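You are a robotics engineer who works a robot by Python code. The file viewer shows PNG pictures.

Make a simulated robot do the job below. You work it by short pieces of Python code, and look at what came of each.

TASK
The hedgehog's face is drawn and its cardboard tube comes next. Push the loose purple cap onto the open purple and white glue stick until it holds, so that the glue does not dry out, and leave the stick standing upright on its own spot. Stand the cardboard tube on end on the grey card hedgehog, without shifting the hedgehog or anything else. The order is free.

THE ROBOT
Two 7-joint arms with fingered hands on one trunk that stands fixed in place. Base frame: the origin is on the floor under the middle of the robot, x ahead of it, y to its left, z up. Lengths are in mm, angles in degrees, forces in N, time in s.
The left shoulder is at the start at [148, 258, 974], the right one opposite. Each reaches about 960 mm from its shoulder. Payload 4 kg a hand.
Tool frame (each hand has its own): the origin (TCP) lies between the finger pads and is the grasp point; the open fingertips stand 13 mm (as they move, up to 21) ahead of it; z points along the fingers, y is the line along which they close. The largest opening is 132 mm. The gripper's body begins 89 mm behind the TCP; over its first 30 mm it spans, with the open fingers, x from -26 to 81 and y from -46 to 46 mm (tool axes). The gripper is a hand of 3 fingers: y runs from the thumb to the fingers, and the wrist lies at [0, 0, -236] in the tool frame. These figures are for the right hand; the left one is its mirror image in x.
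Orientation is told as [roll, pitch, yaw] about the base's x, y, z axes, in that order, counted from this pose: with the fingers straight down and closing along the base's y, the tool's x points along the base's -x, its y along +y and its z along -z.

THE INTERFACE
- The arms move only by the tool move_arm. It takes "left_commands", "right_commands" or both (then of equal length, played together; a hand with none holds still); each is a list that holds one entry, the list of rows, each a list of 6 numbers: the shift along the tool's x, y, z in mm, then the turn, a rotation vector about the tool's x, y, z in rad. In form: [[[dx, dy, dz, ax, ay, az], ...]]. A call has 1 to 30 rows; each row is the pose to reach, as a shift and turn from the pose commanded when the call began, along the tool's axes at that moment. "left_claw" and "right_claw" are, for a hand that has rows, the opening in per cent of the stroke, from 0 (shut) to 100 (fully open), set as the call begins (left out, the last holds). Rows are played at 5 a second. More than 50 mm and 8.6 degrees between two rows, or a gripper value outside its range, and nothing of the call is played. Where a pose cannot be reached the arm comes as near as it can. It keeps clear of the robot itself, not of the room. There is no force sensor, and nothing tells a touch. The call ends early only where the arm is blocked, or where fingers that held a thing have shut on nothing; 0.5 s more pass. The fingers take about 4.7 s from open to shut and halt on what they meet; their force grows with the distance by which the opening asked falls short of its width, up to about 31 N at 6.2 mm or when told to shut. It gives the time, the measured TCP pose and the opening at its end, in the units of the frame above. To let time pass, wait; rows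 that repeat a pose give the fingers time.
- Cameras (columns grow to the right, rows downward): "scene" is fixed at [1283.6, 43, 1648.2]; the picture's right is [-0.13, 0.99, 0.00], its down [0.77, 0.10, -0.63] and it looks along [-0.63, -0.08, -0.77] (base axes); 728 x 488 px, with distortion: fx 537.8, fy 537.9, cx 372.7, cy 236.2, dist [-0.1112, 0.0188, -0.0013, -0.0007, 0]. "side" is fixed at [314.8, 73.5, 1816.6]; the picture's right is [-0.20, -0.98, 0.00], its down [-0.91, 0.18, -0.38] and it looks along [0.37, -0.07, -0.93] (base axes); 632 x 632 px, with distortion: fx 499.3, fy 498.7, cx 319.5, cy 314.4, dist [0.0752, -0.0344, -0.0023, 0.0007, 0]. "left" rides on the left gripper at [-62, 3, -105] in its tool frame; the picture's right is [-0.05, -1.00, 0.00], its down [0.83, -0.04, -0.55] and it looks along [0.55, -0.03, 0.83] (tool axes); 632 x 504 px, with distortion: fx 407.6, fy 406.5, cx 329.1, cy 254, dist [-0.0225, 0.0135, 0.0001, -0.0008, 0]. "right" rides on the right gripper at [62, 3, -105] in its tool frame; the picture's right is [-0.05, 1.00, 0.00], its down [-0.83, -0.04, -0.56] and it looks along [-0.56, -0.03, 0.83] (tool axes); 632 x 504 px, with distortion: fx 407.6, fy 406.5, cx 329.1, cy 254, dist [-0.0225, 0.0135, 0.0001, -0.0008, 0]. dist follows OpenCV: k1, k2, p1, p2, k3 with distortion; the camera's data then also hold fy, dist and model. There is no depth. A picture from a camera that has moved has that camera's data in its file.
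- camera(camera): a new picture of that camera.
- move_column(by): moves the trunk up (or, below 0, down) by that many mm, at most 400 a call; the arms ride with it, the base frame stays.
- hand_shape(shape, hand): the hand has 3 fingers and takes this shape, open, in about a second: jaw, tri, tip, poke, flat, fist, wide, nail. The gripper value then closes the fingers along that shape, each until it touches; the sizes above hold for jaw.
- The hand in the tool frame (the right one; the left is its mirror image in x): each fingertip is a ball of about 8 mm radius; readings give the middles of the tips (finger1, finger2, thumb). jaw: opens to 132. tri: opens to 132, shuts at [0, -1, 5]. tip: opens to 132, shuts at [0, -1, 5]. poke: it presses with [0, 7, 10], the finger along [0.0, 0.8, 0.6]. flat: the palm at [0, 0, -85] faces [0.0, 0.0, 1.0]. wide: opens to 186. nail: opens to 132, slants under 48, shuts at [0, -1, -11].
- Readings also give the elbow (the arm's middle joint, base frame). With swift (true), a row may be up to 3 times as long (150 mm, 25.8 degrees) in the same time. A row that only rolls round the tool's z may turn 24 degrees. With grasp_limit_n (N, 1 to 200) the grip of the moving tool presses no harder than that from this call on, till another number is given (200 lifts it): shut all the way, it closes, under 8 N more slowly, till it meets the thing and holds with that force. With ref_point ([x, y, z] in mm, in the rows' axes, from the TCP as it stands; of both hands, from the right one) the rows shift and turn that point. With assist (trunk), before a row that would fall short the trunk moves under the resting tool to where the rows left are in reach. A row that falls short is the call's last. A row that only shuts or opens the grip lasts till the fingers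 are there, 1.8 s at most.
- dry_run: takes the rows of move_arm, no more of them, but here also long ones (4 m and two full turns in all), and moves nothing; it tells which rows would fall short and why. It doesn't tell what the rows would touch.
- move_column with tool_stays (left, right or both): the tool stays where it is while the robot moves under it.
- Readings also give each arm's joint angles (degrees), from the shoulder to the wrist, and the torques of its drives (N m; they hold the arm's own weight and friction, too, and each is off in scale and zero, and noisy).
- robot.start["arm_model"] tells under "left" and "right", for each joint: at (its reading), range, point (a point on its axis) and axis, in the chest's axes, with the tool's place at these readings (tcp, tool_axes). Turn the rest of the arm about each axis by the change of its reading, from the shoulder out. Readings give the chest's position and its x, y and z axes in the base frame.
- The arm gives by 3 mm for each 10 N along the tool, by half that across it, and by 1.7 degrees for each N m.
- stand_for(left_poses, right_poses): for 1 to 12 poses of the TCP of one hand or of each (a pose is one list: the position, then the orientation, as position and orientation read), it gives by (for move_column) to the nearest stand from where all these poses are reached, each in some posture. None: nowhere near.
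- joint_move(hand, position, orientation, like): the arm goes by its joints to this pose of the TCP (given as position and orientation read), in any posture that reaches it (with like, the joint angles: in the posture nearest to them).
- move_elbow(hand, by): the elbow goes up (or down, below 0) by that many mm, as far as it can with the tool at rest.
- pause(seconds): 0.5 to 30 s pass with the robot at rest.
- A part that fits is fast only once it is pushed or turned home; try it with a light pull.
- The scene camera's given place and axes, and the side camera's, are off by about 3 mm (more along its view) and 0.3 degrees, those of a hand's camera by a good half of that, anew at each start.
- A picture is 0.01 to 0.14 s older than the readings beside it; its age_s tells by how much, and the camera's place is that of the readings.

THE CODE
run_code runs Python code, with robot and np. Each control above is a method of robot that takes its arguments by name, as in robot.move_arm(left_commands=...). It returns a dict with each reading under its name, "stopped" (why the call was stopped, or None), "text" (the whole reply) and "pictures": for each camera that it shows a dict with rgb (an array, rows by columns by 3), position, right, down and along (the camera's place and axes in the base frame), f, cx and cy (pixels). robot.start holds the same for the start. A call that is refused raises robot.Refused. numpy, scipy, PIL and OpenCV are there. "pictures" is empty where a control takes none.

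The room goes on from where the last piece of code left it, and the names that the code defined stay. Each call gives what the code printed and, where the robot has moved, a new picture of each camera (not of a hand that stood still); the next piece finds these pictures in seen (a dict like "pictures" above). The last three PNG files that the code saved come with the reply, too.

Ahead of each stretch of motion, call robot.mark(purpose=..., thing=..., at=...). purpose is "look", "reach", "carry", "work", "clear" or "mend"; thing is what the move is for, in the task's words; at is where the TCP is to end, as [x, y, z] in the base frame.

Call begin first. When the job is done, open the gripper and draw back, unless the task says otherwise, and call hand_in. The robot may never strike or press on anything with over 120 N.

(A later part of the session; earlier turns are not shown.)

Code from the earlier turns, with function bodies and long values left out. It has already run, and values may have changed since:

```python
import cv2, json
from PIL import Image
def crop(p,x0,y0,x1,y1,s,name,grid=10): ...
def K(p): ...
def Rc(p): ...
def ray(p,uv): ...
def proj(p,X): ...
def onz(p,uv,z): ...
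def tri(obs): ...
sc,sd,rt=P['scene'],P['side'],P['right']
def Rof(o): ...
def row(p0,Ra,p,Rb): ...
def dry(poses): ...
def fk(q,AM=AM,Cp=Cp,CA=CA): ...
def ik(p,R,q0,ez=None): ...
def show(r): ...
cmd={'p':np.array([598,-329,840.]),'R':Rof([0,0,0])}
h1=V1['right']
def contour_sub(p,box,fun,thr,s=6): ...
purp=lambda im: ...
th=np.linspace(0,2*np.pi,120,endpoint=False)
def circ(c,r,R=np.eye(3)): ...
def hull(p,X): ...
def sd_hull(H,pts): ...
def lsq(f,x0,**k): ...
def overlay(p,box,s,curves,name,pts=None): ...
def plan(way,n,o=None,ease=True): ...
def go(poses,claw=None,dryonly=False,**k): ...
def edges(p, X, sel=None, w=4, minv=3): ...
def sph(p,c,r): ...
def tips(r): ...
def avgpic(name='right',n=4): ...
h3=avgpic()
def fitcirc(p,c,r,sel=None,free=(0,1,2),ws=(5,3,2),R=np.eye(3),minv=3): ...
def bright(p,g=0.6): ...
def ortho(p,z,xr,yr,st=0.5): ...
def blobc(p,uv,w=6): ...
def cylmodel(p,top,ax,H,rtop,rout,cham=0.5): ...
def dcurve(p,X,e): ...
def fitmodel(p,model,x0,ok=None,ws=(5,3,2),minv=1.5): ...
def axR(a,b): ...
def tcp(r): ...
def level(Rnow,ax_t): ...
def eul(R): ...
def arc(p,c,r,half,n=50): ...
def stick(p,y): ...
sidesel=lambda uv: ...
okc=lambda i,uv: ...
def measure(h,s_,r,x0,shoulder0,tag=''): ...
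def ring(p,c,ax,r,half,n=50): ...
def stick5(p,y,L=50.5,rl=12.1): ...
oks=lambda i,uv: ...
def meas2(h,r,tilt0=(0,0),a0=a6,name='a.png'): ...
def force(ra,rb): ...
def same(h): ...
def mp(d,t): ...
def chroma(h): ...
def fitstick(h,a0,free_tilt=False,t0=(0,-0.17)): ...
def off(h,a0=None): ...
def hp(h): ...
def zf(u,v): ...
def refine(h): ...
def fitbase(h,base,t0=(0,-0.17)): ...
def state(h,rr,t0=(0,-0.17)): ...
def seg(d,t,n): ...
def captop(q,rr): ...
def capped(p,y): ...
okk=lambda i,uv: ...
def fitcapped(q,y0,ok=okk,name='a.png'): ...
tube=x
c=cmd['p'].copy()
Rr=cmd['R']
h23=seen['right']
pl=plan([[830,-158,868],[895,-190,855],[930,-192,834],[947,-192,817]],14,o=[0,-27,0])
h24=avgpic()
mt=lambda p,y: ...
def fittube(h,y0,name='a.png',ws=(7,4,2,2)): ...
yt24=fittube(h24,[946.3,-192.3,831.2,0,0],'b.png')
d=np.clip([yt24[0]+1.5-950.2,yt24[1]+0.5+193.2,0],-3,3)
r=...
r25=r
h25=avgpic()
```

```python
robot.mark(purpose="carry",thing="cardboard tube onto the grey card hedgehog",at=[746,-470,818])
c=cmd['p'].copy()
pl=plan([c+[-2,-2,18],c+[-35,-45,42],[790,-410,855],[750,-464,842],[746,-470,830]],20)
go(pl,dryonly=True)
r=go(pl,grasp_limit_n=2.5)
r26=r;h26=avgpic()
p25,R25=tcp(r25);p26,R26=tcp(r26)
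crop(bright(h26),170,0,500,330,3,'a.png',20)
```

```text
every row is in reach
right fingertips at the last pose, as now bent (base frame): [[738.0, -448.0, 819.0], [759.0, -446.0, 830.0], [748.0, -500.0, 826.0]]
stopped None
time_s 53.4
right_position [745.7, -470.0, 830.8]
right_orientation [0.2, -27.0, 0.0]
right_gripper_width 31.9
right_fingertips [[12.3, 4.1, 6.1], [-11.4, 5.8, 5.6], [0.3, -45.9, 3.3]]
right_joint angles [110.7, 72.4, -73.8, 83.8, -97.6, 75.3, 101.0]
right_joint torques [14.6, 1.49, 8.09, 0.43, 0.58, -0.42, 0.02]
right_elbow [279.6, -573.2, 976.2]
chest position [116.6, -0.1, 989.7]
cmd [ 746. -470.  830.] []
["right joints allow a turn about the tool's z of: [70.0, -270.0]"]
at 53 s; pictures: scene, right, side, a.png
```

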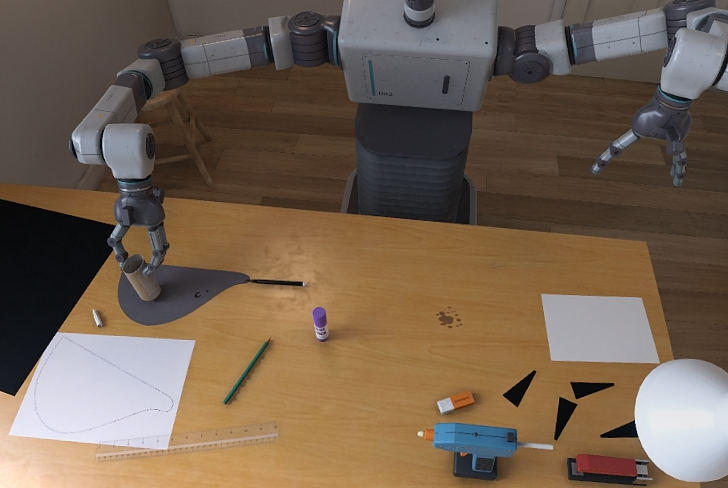

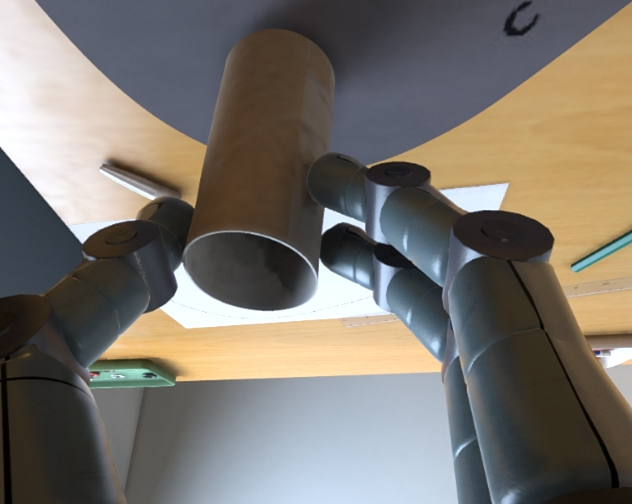

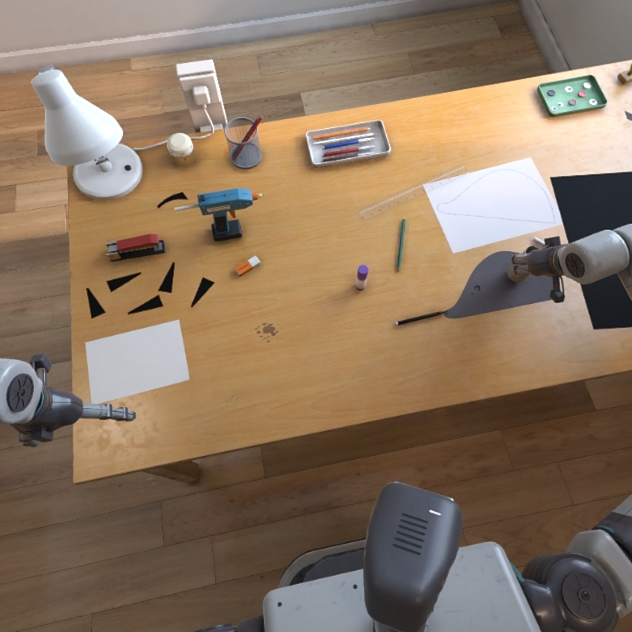

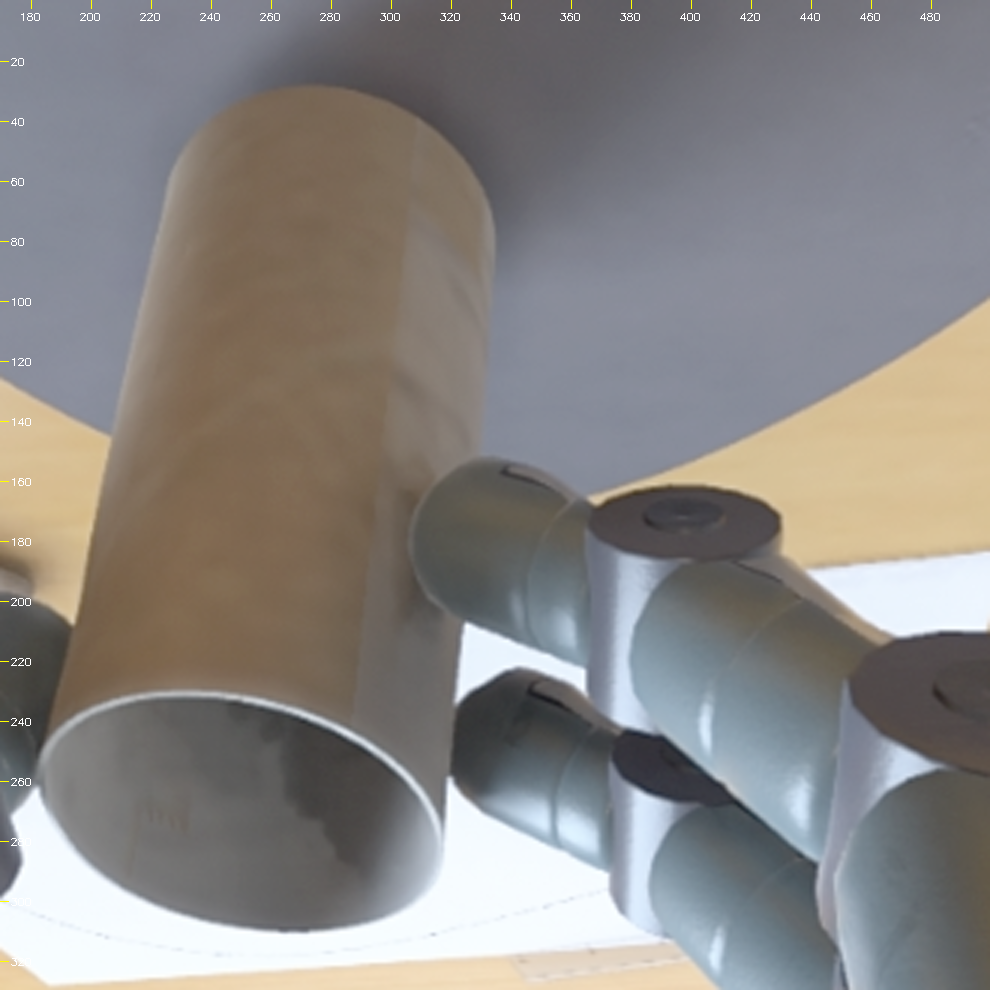

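```python
h26b=avgpic()
def mt2(p,y):
    R=axR(y[3],y[4]);top=np.array(y[:3]);M=cylmodel(p,top,R[:,2],90,21.2,21.5)
    rr=21.2+y[7]+y[5]*np.cos(2*th)+y[6]*np.sin(2*th)
    return [top+np.c_[rr*np.cos(th),rr*np.sin(th),0*th]@R.T]+M[1:]
def fittube2(h,y0,name):
    x=np.array(y0,float);ok=lambda i,uv:np.ones(len(uv),bool) if i==0 else ((uv[:,1]<100)&(uv[:,1]>3))
    for w in (6,4,2,2):
        E=[edges(h,X,ok(i,proj(h,X)),w=w,minv=1.5) for i,X in enumerate(mt2(h,x))]
        x=lsq(lambda y:np.r_[np.concatenate([dcurve(h,X,e) for X,e in zip(mt2(h,y),E)]),y[7]*0.5],x,loss='soft_l1',f_scale=0.5).x
    print(x.round(2),'base',(x[:3]-90*axR(*x[3:5])[:,2]).round(2));overlay(bright(h),(150,0,450,330),3,mt2(h,x),name,np.concatenate([e for e in E if len(e)]));return x
fittube2(h25,[944.6,-195.5,831.7,-0.7,-1,2,0,-0.5],'b.png')
pt_=np.array([(183,262),(200,236),(232,230),(280,239),(305,257),(317,280),(300,304),(270,310),(225,302),(195,284)]);pb_=np.array([(226,60),(245,36),(276,28),(310,39),(333,68)])
y0=lsq(lambda y:np.r_[dcurve(h26b,mt2(h26b,y)[0],pt_),dcurve(h26b,mt2(h26b,y)[1],pb_),y[7]],[745,-492,844,-2,-3,2,0,-0.5]).x
yt26=fittube2(h26b,y0,'a.png')
print(np.abs(h26b['rgb'].astype(float)-h26['rgb']).mean())
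print('eye',tri([(h26b,(520,19)),(h3,(232.5,443)),(h1,(249,338))]))
crop(bright(seen['scene']),100,225,200,330,8,'c.png')
```

```text
[ 945.66 -194.93  831.43   -0.04   -0.63    1.98    0.25   -0.45] base [ 945.72 -193.93  741.44]
[ 740.54 -491.09  846.02   -4.43   -2.41    1.62    0.74   -2.1 ] base [ 747.5  -487.3   756.37]
2.5854880366351884
eye (array([ 736.6, -392.5,  743.5]), [1.8, 0.8, 1.1])
at 53 s; pictures: b.png, a.png, c.png
```

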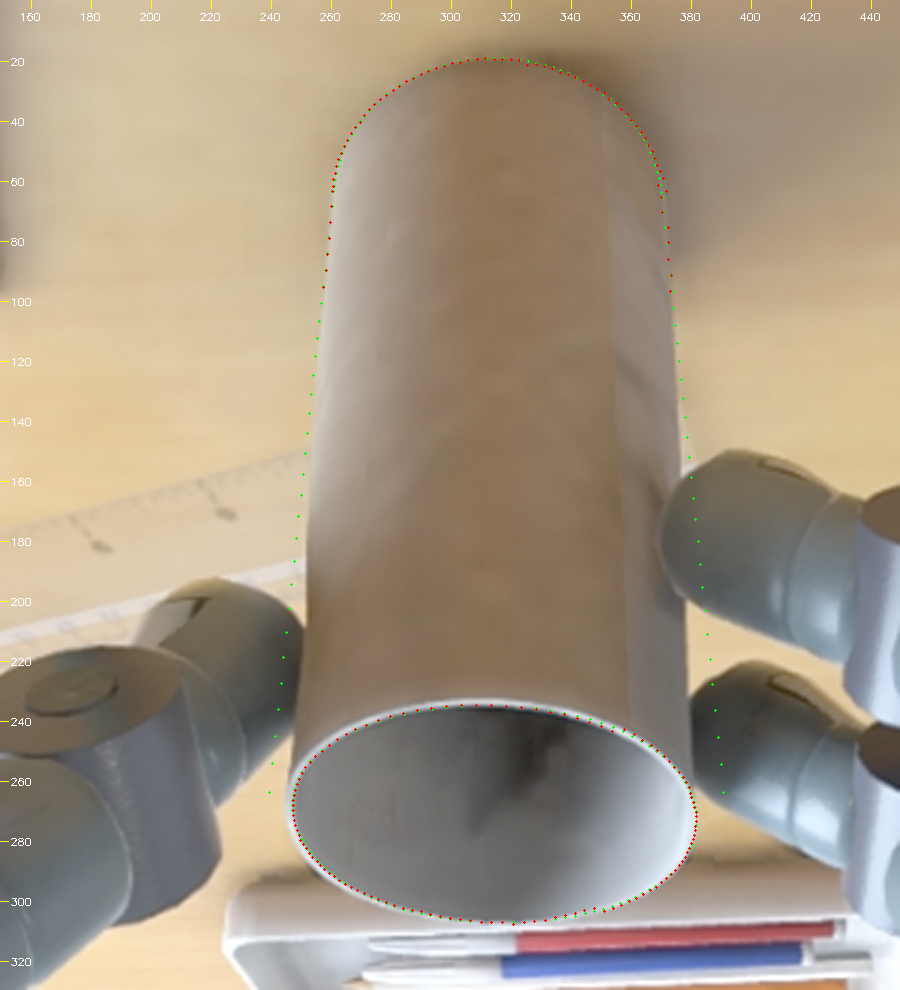

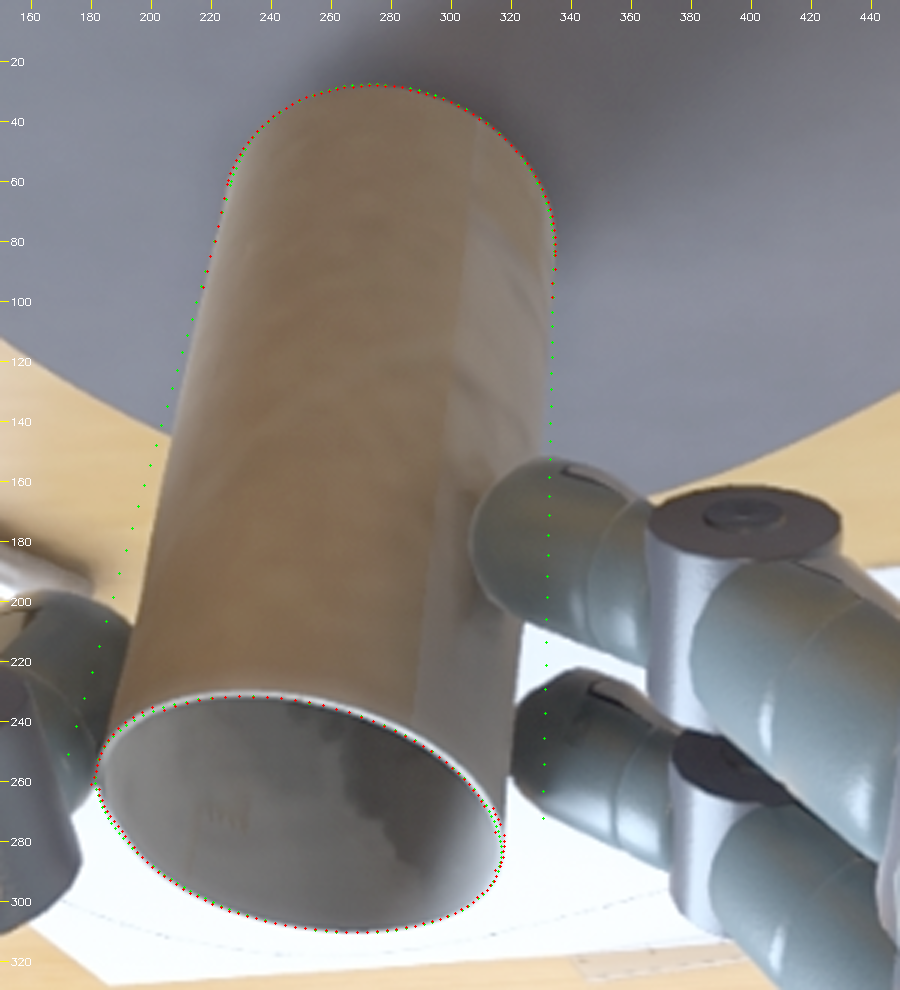

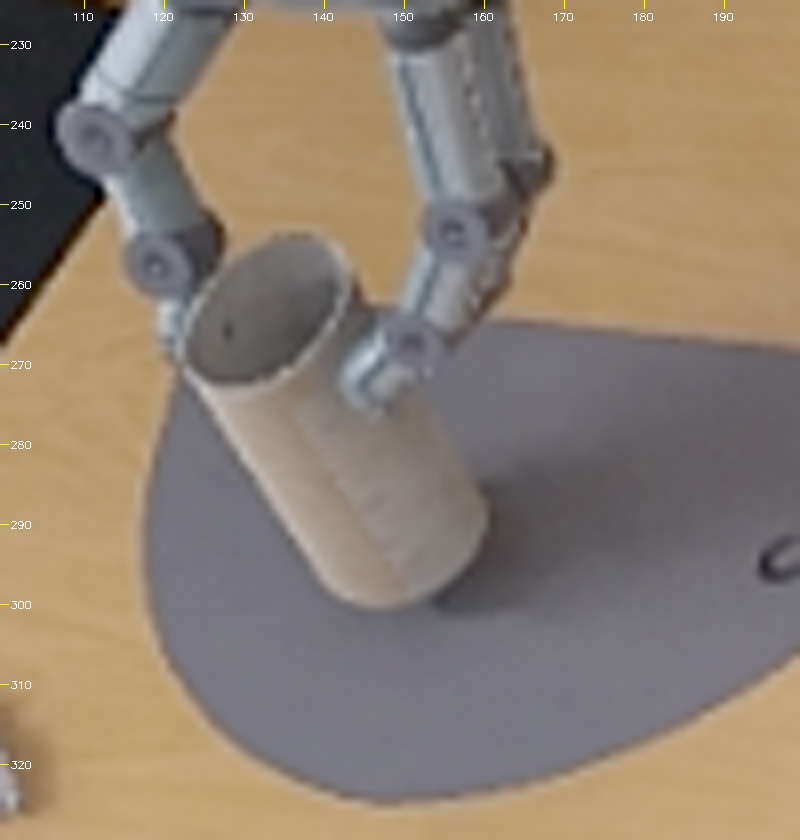

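```python
def fittube3(h,y0,name,ws=(6,4,2,2)):
    x=np.array(y0,float);ok=lambda i,uv:np.ones(len(uv),bool) if i==0 else ((uv[:,1]<85)&(uv[:,1]>3))
    for w in ws:
        E=[edges(h,X,ok(i,proj(h,X)),w=w,minv=1.5) for i,X in enumerate(mt2(h,x))]
        x=lsq(lambda y:np.r_[np.concatenate([dcurve(h,X,e) for X,e in zip(mt2(h,y),E)]),np.full(60,(y[7]+0.22*np.hypot(y[5],y[6]))*3)],x,loss='soft_l1',f_scale=0.5).x
    print(x.round(2),'base',(x[:3]-90*axR(*x[3:5])[:,2]).round(2));overlay(bright(h),(150,0,450,330),3,mt2(h,x),name,np.concatenate([e for e in E if len(e)]));return x
yt26=fittube3(h26b,yt26,'b.png')
bz=(yt26[:3]-90*axR(*yt26[3:5])[:,2])[2]
tx=float(np.clip(-yt26[3],0,3));dz=float(np.clip(746-bz,-9.5,-6));print(tx,dz)
r=go(plan([cmd['p']+[0,0,dz]],4,o=axR(tx,0)@cmd['R']))
r=go([(cmd['p'],cmd['R'])],claw=26)
r27=r;h27=avgpic();crop(bright(h27),150,0,450,330,3,'a.png',20)
```

```text
[ 745.06 -492.18  843.96   -2.09   -3.01    2.56    0.37   -0.57] base [ 748.35 -487.45  754.15]
2.0941696410960984 -8.147034660076315
stopped None
time_s 54.4
right_position [747.2, -470.4, 823.6]
right_orientation [0.0, -25.0, 0.1]
right_gripper_width 31.9
right_fingertips [[12.3, 4.1, 6.1], [-11.4, 5.8, 5.6], [0.3, -45.9, 3.3]]
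right_joint angles [110.6, 71.2, -74.0, 82.3, -97.6, 76.6, 100.5]
right_joint torques [14.77, 1.38, 7.98, 0.44, 0.61, -0.44, 0.09]
right_elbow [285.8, -572.6, 967.9]
chest position [116.7, -0.1, 989.6]
cmd [ 746.  -470.   821.9] []
["right joints allow a turn about the tool's z of: [70.0, -270.0]"]
stopped None
time_s 55.1
right_position [747.2, -470.5, 823.6]
right_orientation [0.0, -25.0, 0.1]
right_gripper_width 34.9
right_fingertips [[11.9, 24.0, 5.9], [-12.1, 24.9, 6.8], [0.7, -29.9, 5.4]]
right_joint angles [110.6, 71.2, -74.0, 82.3, -97.6, 76.6, 100.6]
right_joint torques [15.12, 2.62, 8.19, 1.1, 0.68, -0.47, 0.1]
right_elbow [285.8, -572.6, 967.9]
chest position [116.6, -0.1, 989.6]
cmd [ 746.  -470.   821.9] []
["right joints allow a turn about the tool's z of: [70.0, -270.0]"]
at 56 s; pictures: scene, right, side, b.png, a.png
```

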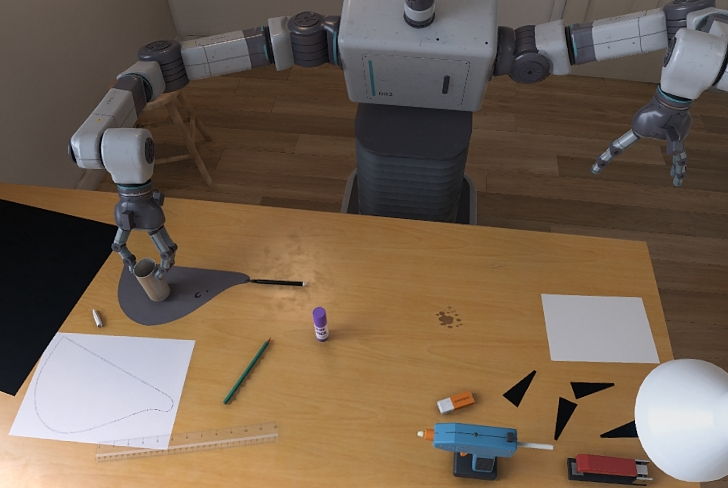

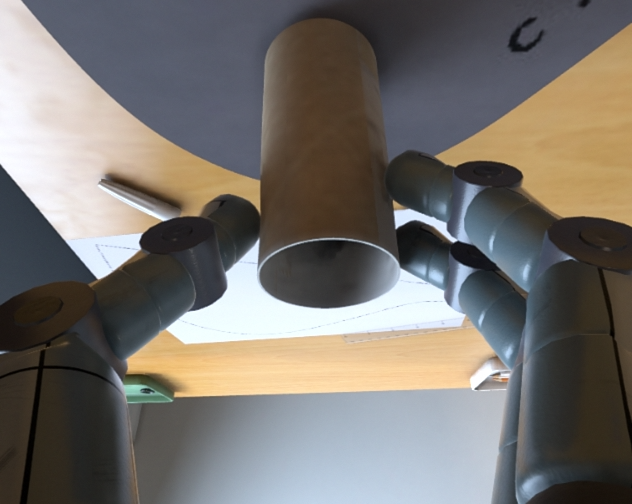

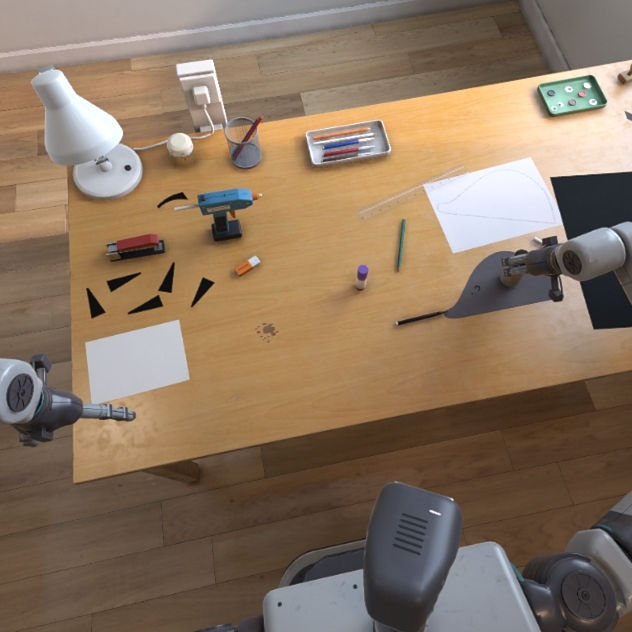

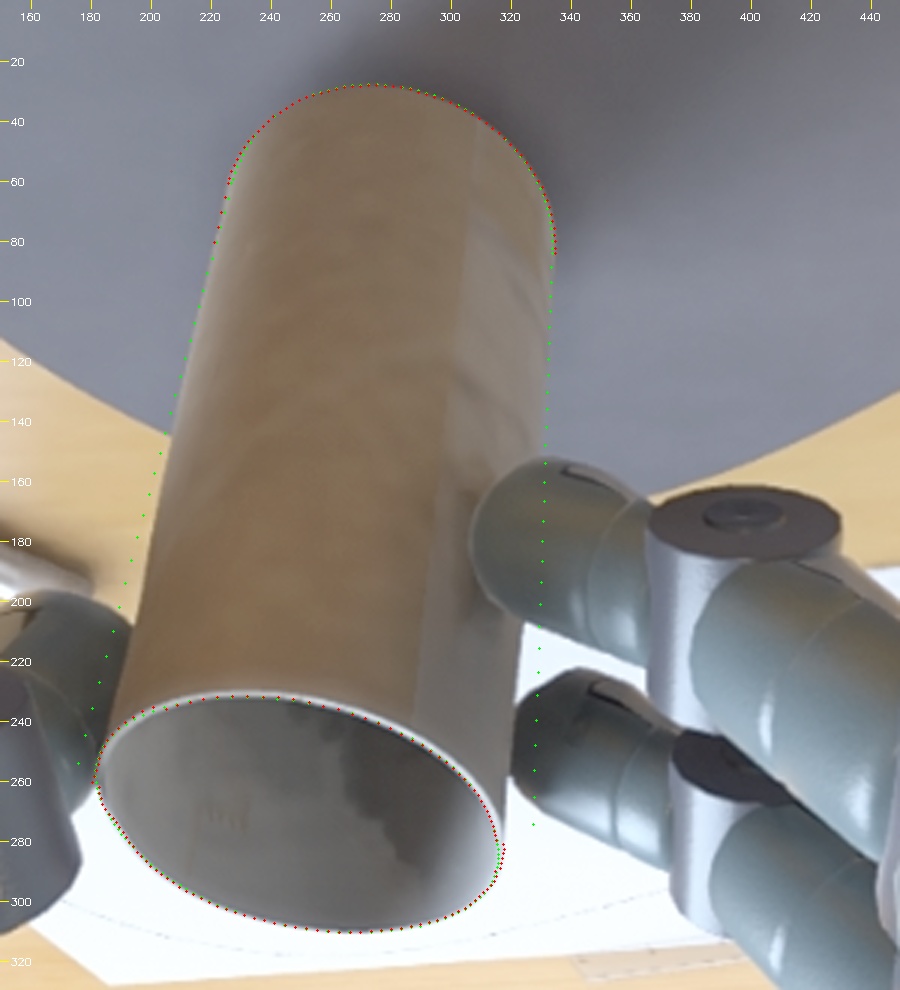

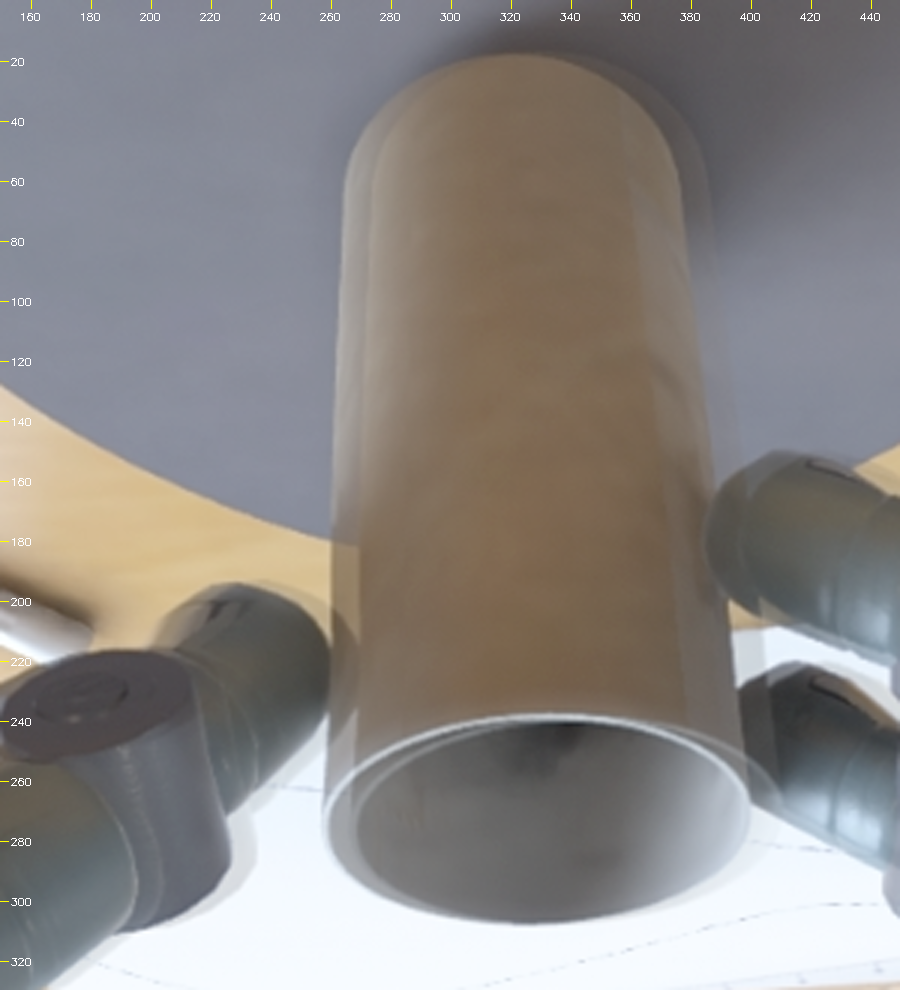

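```python
h27=avgpic()
pt_=np.array([(258,276),(280,248),(330,238),(375,247),(399,272),(380,297),(330,307),(280,299)]);pb_=np.array([(265,55),(285,28),(322,17),(358,30),(377,58)])
y0=lsq(lambda y:np.r_[dcurve(h27,mt2(h27,y)[0],pt_),dcurve(h27,mt2(h27,y)[1],pb_),5*(y[7]+0.3)],[749,-471,838,1,0,1,0,-0.3]).x
yt27=fittube3(h27,y0,'b.png')
print('ear',tri([(h27,(526,35.5)),(h3,(232.5,443)),(h1,(249,338))]))
bz=(yt27[:3]-90*axR(*yt27[3:5])[:,2])[2]
dz=float(np.clip(742.2-bz,-7,-3));tl=np.clip(-yt27[3:5],-3,3);print(dz,tl)
r=go(plan([cmd['p']+[0,0,dz]],4,o=axR(*tl)@cmd['R']))
r28=r;h28=avgpic();print(force(r27,r28))
yt28=fittube3(h28,np.r_[yt27[:3]+[0,0,dz],0,0,yt27[5:]],'a.png')
```

```text
[ 748.36 -469.58  838.83    2.42    0.93    1.14   -0.11   -0.25] base [ 744.56 -471.04  748.92]
ear (array([ 737.5, -392.3,  743.8]), [0.1, 0.3, 0.4])
-6.72084664975182 [-2.42374131 -0.9296446 ]
stopped None
time_s 56.9
right_position [745.9, -469.6, 817.8]
right_orientation [0.9, -27.2, -0.3]
right_gripper_width 36.6
right_fingertips [[11.8, 25.6, 5.4], [-12.6, 28.1, 4.9], [-0.2, -27.4, 2.8]]
right_joint angles [109.2, 72.7, -73.9, 83.9, -97.3, 73.3, 101.1]
right_joint torques [12.17, 2.05, 7.02, 0.59, 0.5, -0.43, 0.09]
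right_elbow [278.6, -573.4, 971.4]
chest position [116.5, 0.8, 990.4]
cmd [ 746.  -470.   815.1] []
["right joints allow a turn about the tool's z of: [70.0, -270.0]"]
[ 1.5  0.1 -3.4]
[ 746.16 -469.48  833.52    1.15    0.01    1.18   -0.11   -0.26] base [ 744.35 -469.5   743.54]
at 57 s; pictures: scene, right, side, b.png, a.png
```

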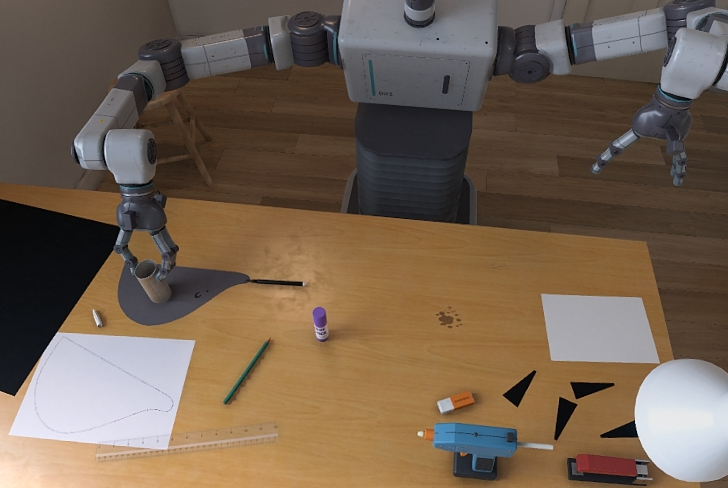

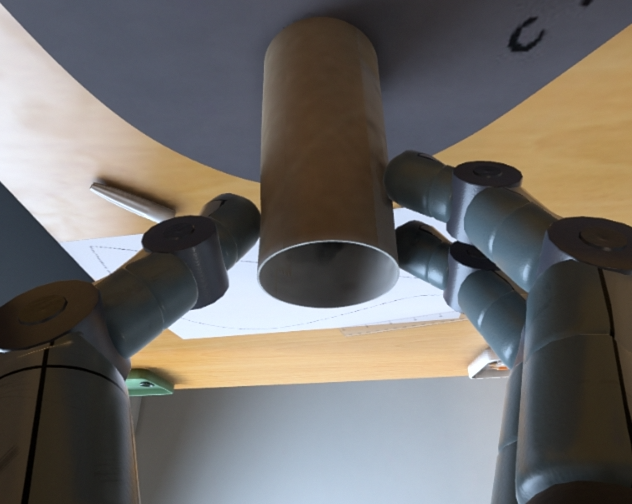

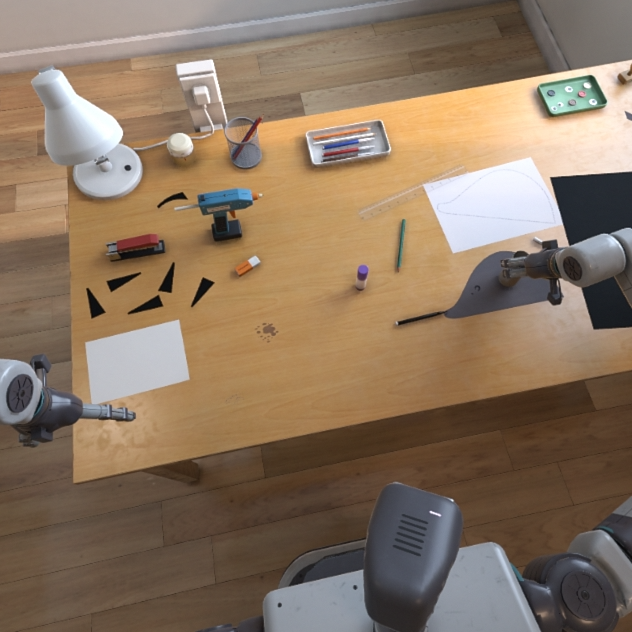

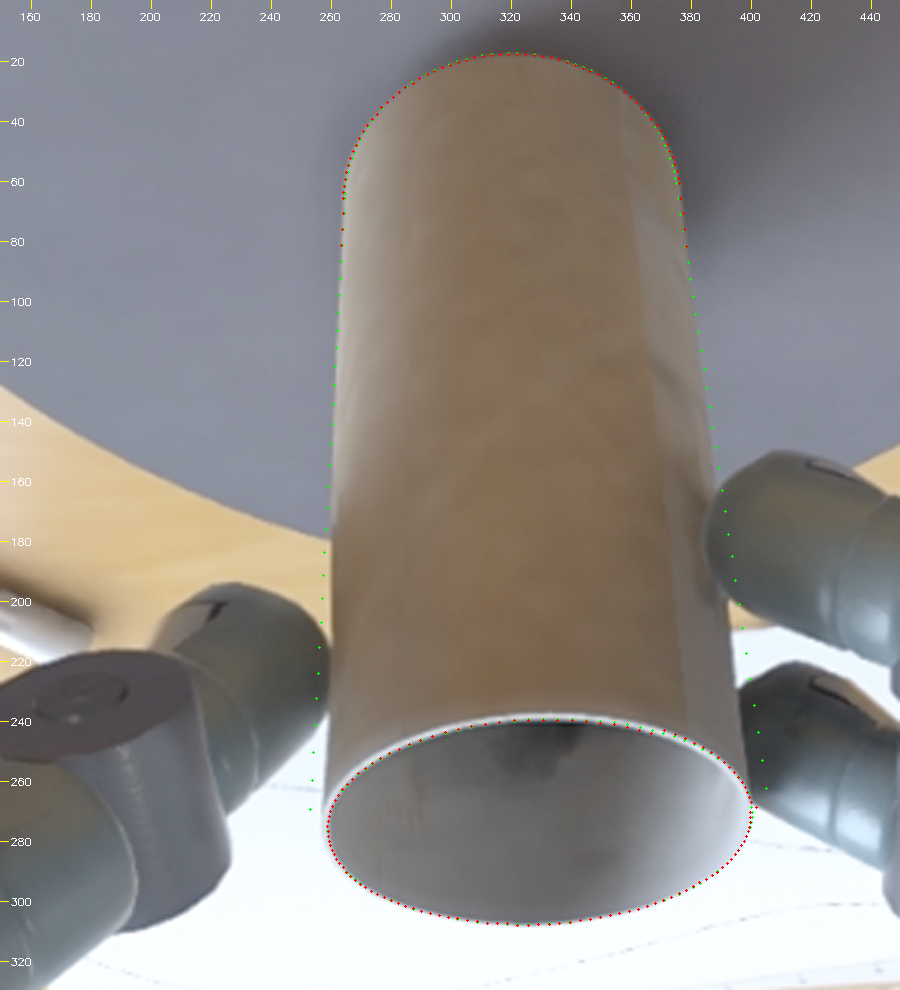

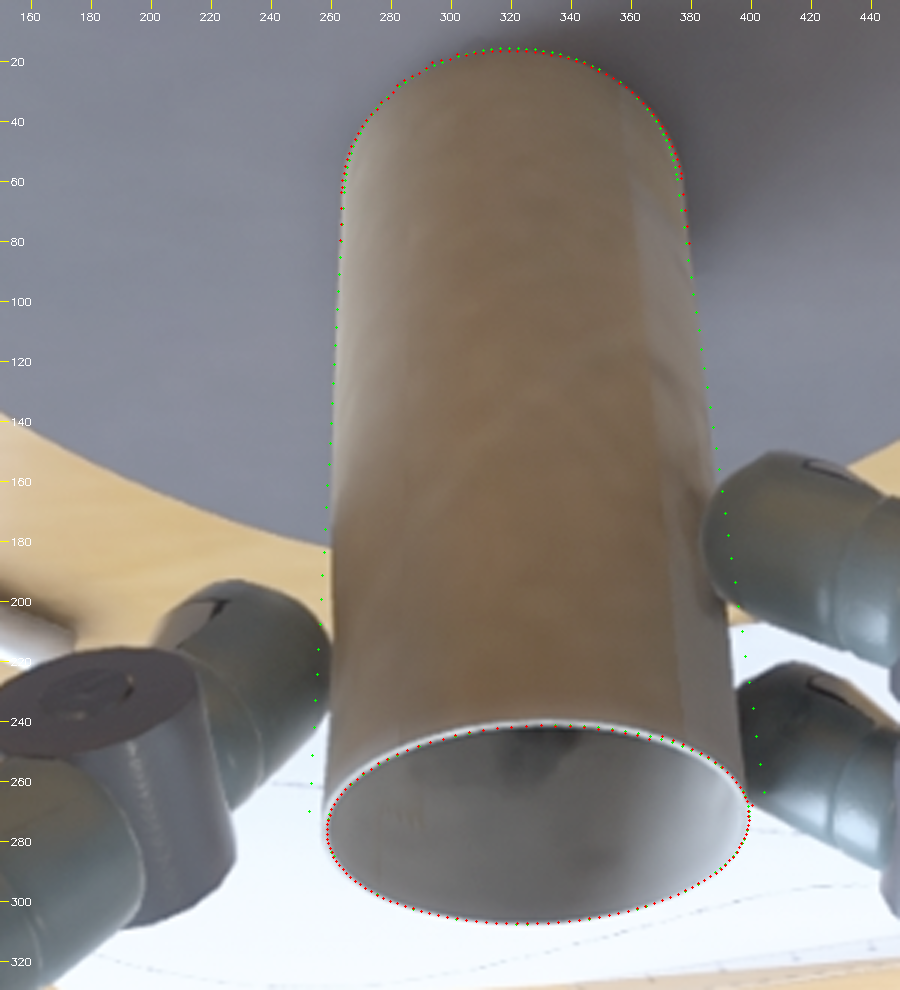

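```python
robot.mark(purpose="clear",thing="cardboard tube",at=[660,-470,945])
c=cmd['p'].copy();Rr=cmd['R']
pl=[(c+d,Rr) for d in ([0,0,0.3],[0,0,0.8],[0,0,1.3],[0,0,1.8],[-0.5,0,3],[-2,0,7],[-5,0,15],[-10,0,27],[-18,0,43],[-28,0,60],[-40,0,78],[-53,0,95],[-65,0,109],[-75,0,120],[-82,0,127],[-86,0,130])]
r=go(pl,claw=100)
h29=avgpic();s29=avgpic('scene');d29=avgpic('side')
crop(bright(h29),200,0,460,220,4,'a.png',20)
A=crop(bright(sc),90,220,360,430,3,None,20);B=crop(bright(s29),90,220,360,430,3,None,20);Image.fromarray(np.hstack([A,B])).save('b.png')
def dif(a,b):
    a=cv2.GaussianBlur(a['rgb'].astype(np.float32),(0,0),0.7);b=cv2.GaussianBlur(b['rgb'].astype(np.float32),(0,0),0.7);b*=np.median(a/(b+1e-3),axis=(0,1));return np.clip(np.abs(a-b)*4,0,255).astype(np.uint8)
Image.fromarray(np.hstack([dif(sc,s29),dif(sd,d29)[:488]])).save('c.png')
```

```text
stopped None
time_s 61.3
right_position [660.1, -469.0, 945.4]
right_orientation [0.9, -27.1, -0.3]
right_gripper_width 131.9
right_fingertips [[12.5, 74.3, 5.6], [-12.1, 73.7, 5.1], [0.8, -74.9, 4.2]]
right_joint angles [120.7, 80.3, -68.5, 93.8, -92.9, 90.3, 103.2]
right_joint torques [11.44, -1.0, 7.73, 0.34, 0.58, -0.42, 0.05]
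right_elbow [231.2, -588.0, 995.2]
chest position [117.0, 0.5, 989.9]
cmd [ 660.  -470.   945.1] []
["right joints allow a turn about the tool's z of: [60.0, -270.0]"]
at 61 s; pictures: scene, right, side, a.png, b.png, c.png
```

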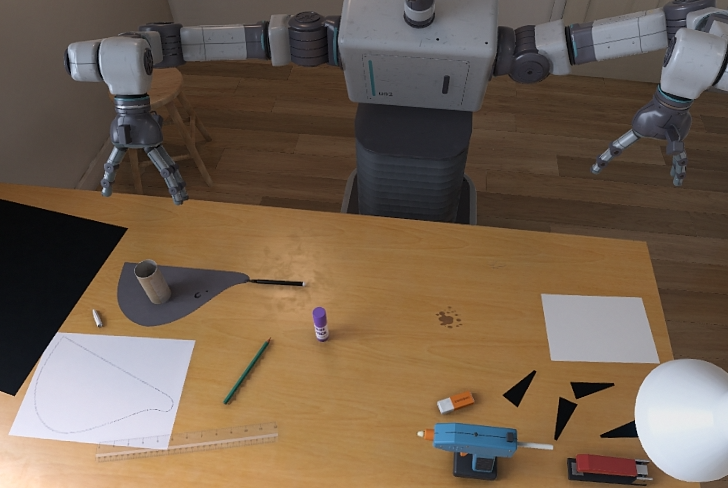

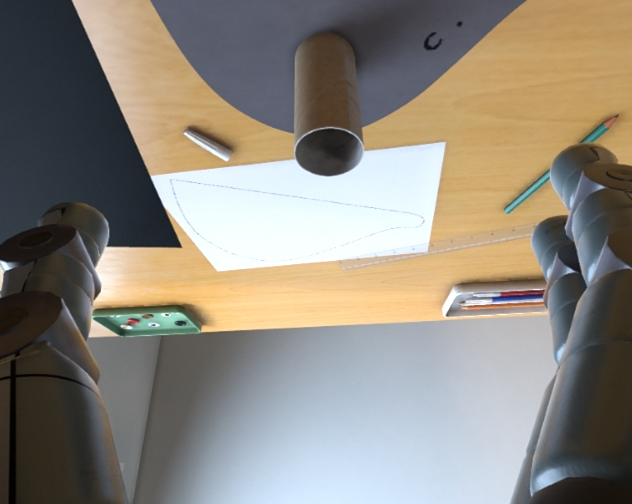

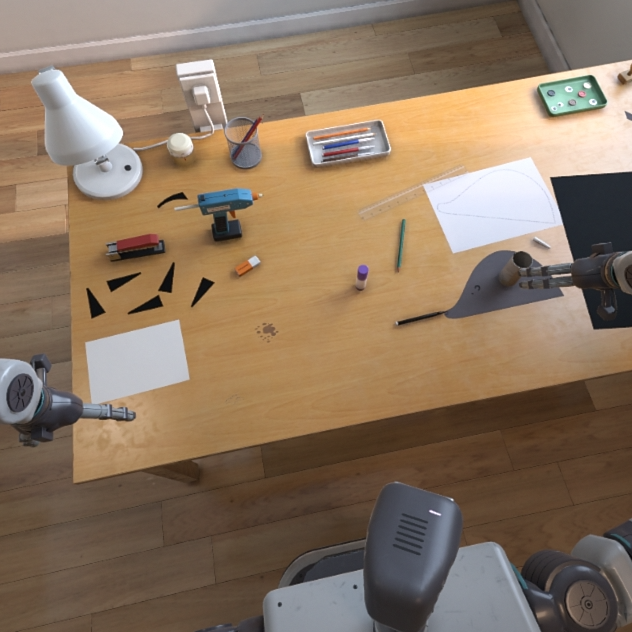

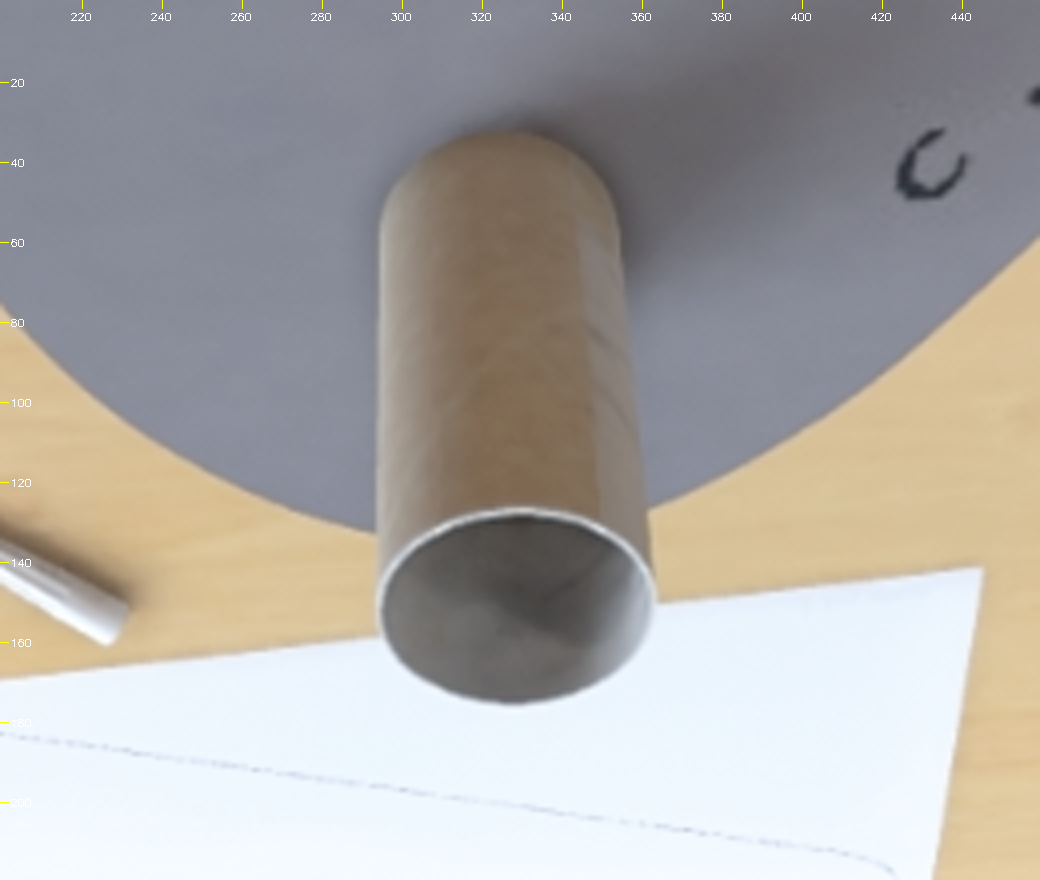

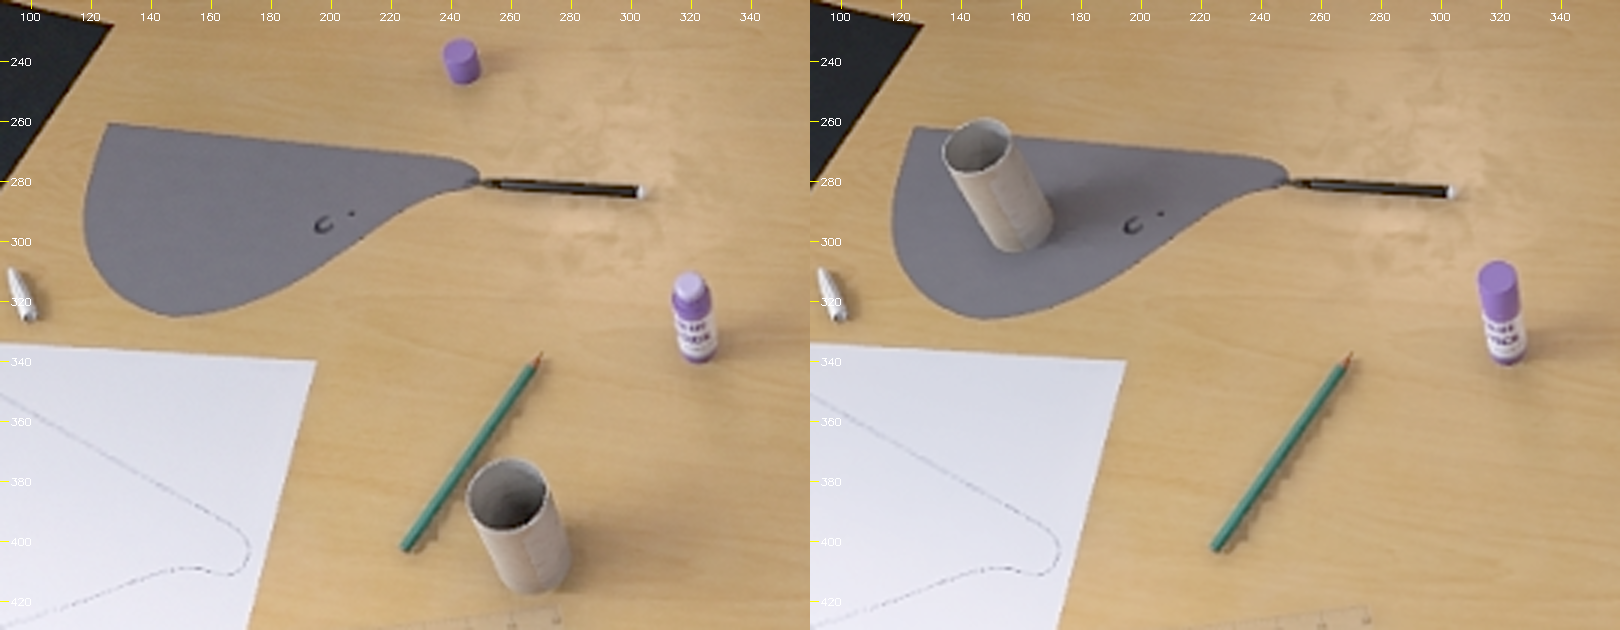

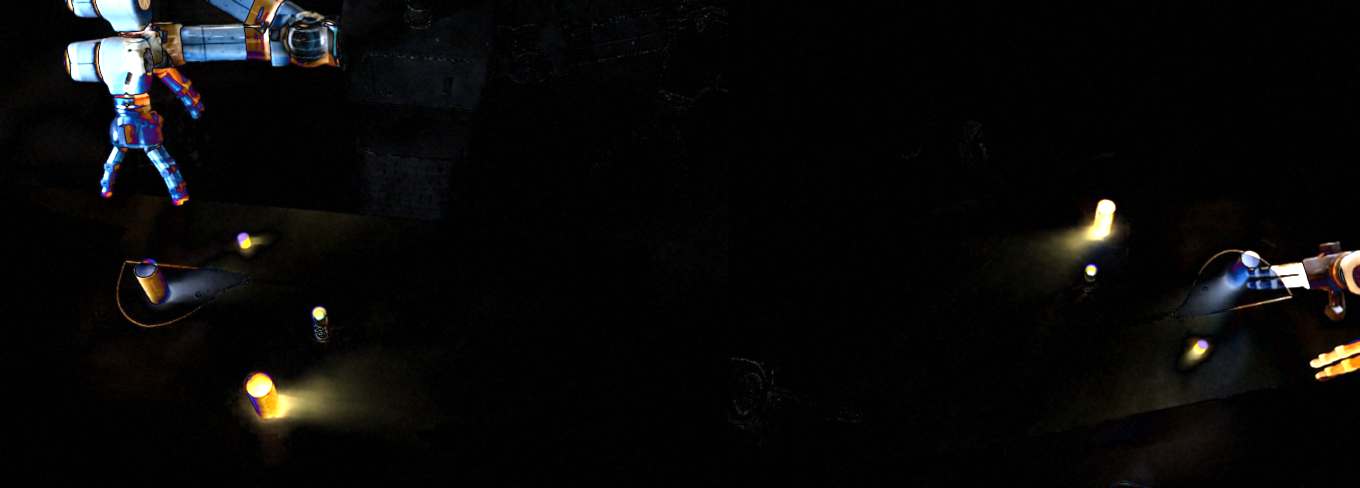

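```python
def hm(p):
    o=ortho(p,742,(650,845),(-600,-300),0.5).astype(float);return (o[...,0]-o[...,2])/(o.sum(-1)+1)
a,b=hm(sc),hm(s29);t=(np.percentile(a,10)+np.percentile(a,80))/2
for yy in (-540,-470,-420,-370,-330):
    j=int((yy+600)*2);e=[650+0.5*np.mean([np.where(m[:365,k]<t)[0].max() for k in range(j-10,j+10)]) for m in (a,b)];print(yy,np.round(e,1),round(e[1]-e[0],1))
y,e,sg=fitmodel(h29,lambda y:mt2(h29,np.r_[y,0]),[745,-469.5,833,0,0,0,0],ws=(5,3,2));print(y.round(2),sg)
```

```text
-540 [780.2 783. ] 2.7
-470 [823.1 825.1] 2.0
-420 [810.  811.8] 1.8
-370 [766.6 766.7] 0.2
-330 [718.9 718.1] -0.8
[ 748.13 -469.35  831.52    1.23   -0.08    0.19    0.06] 0.3777750028434206
at 61 s; pictures: none, as the robot has not moved
```

Request:
hand_in()

```text
Handed in.
```

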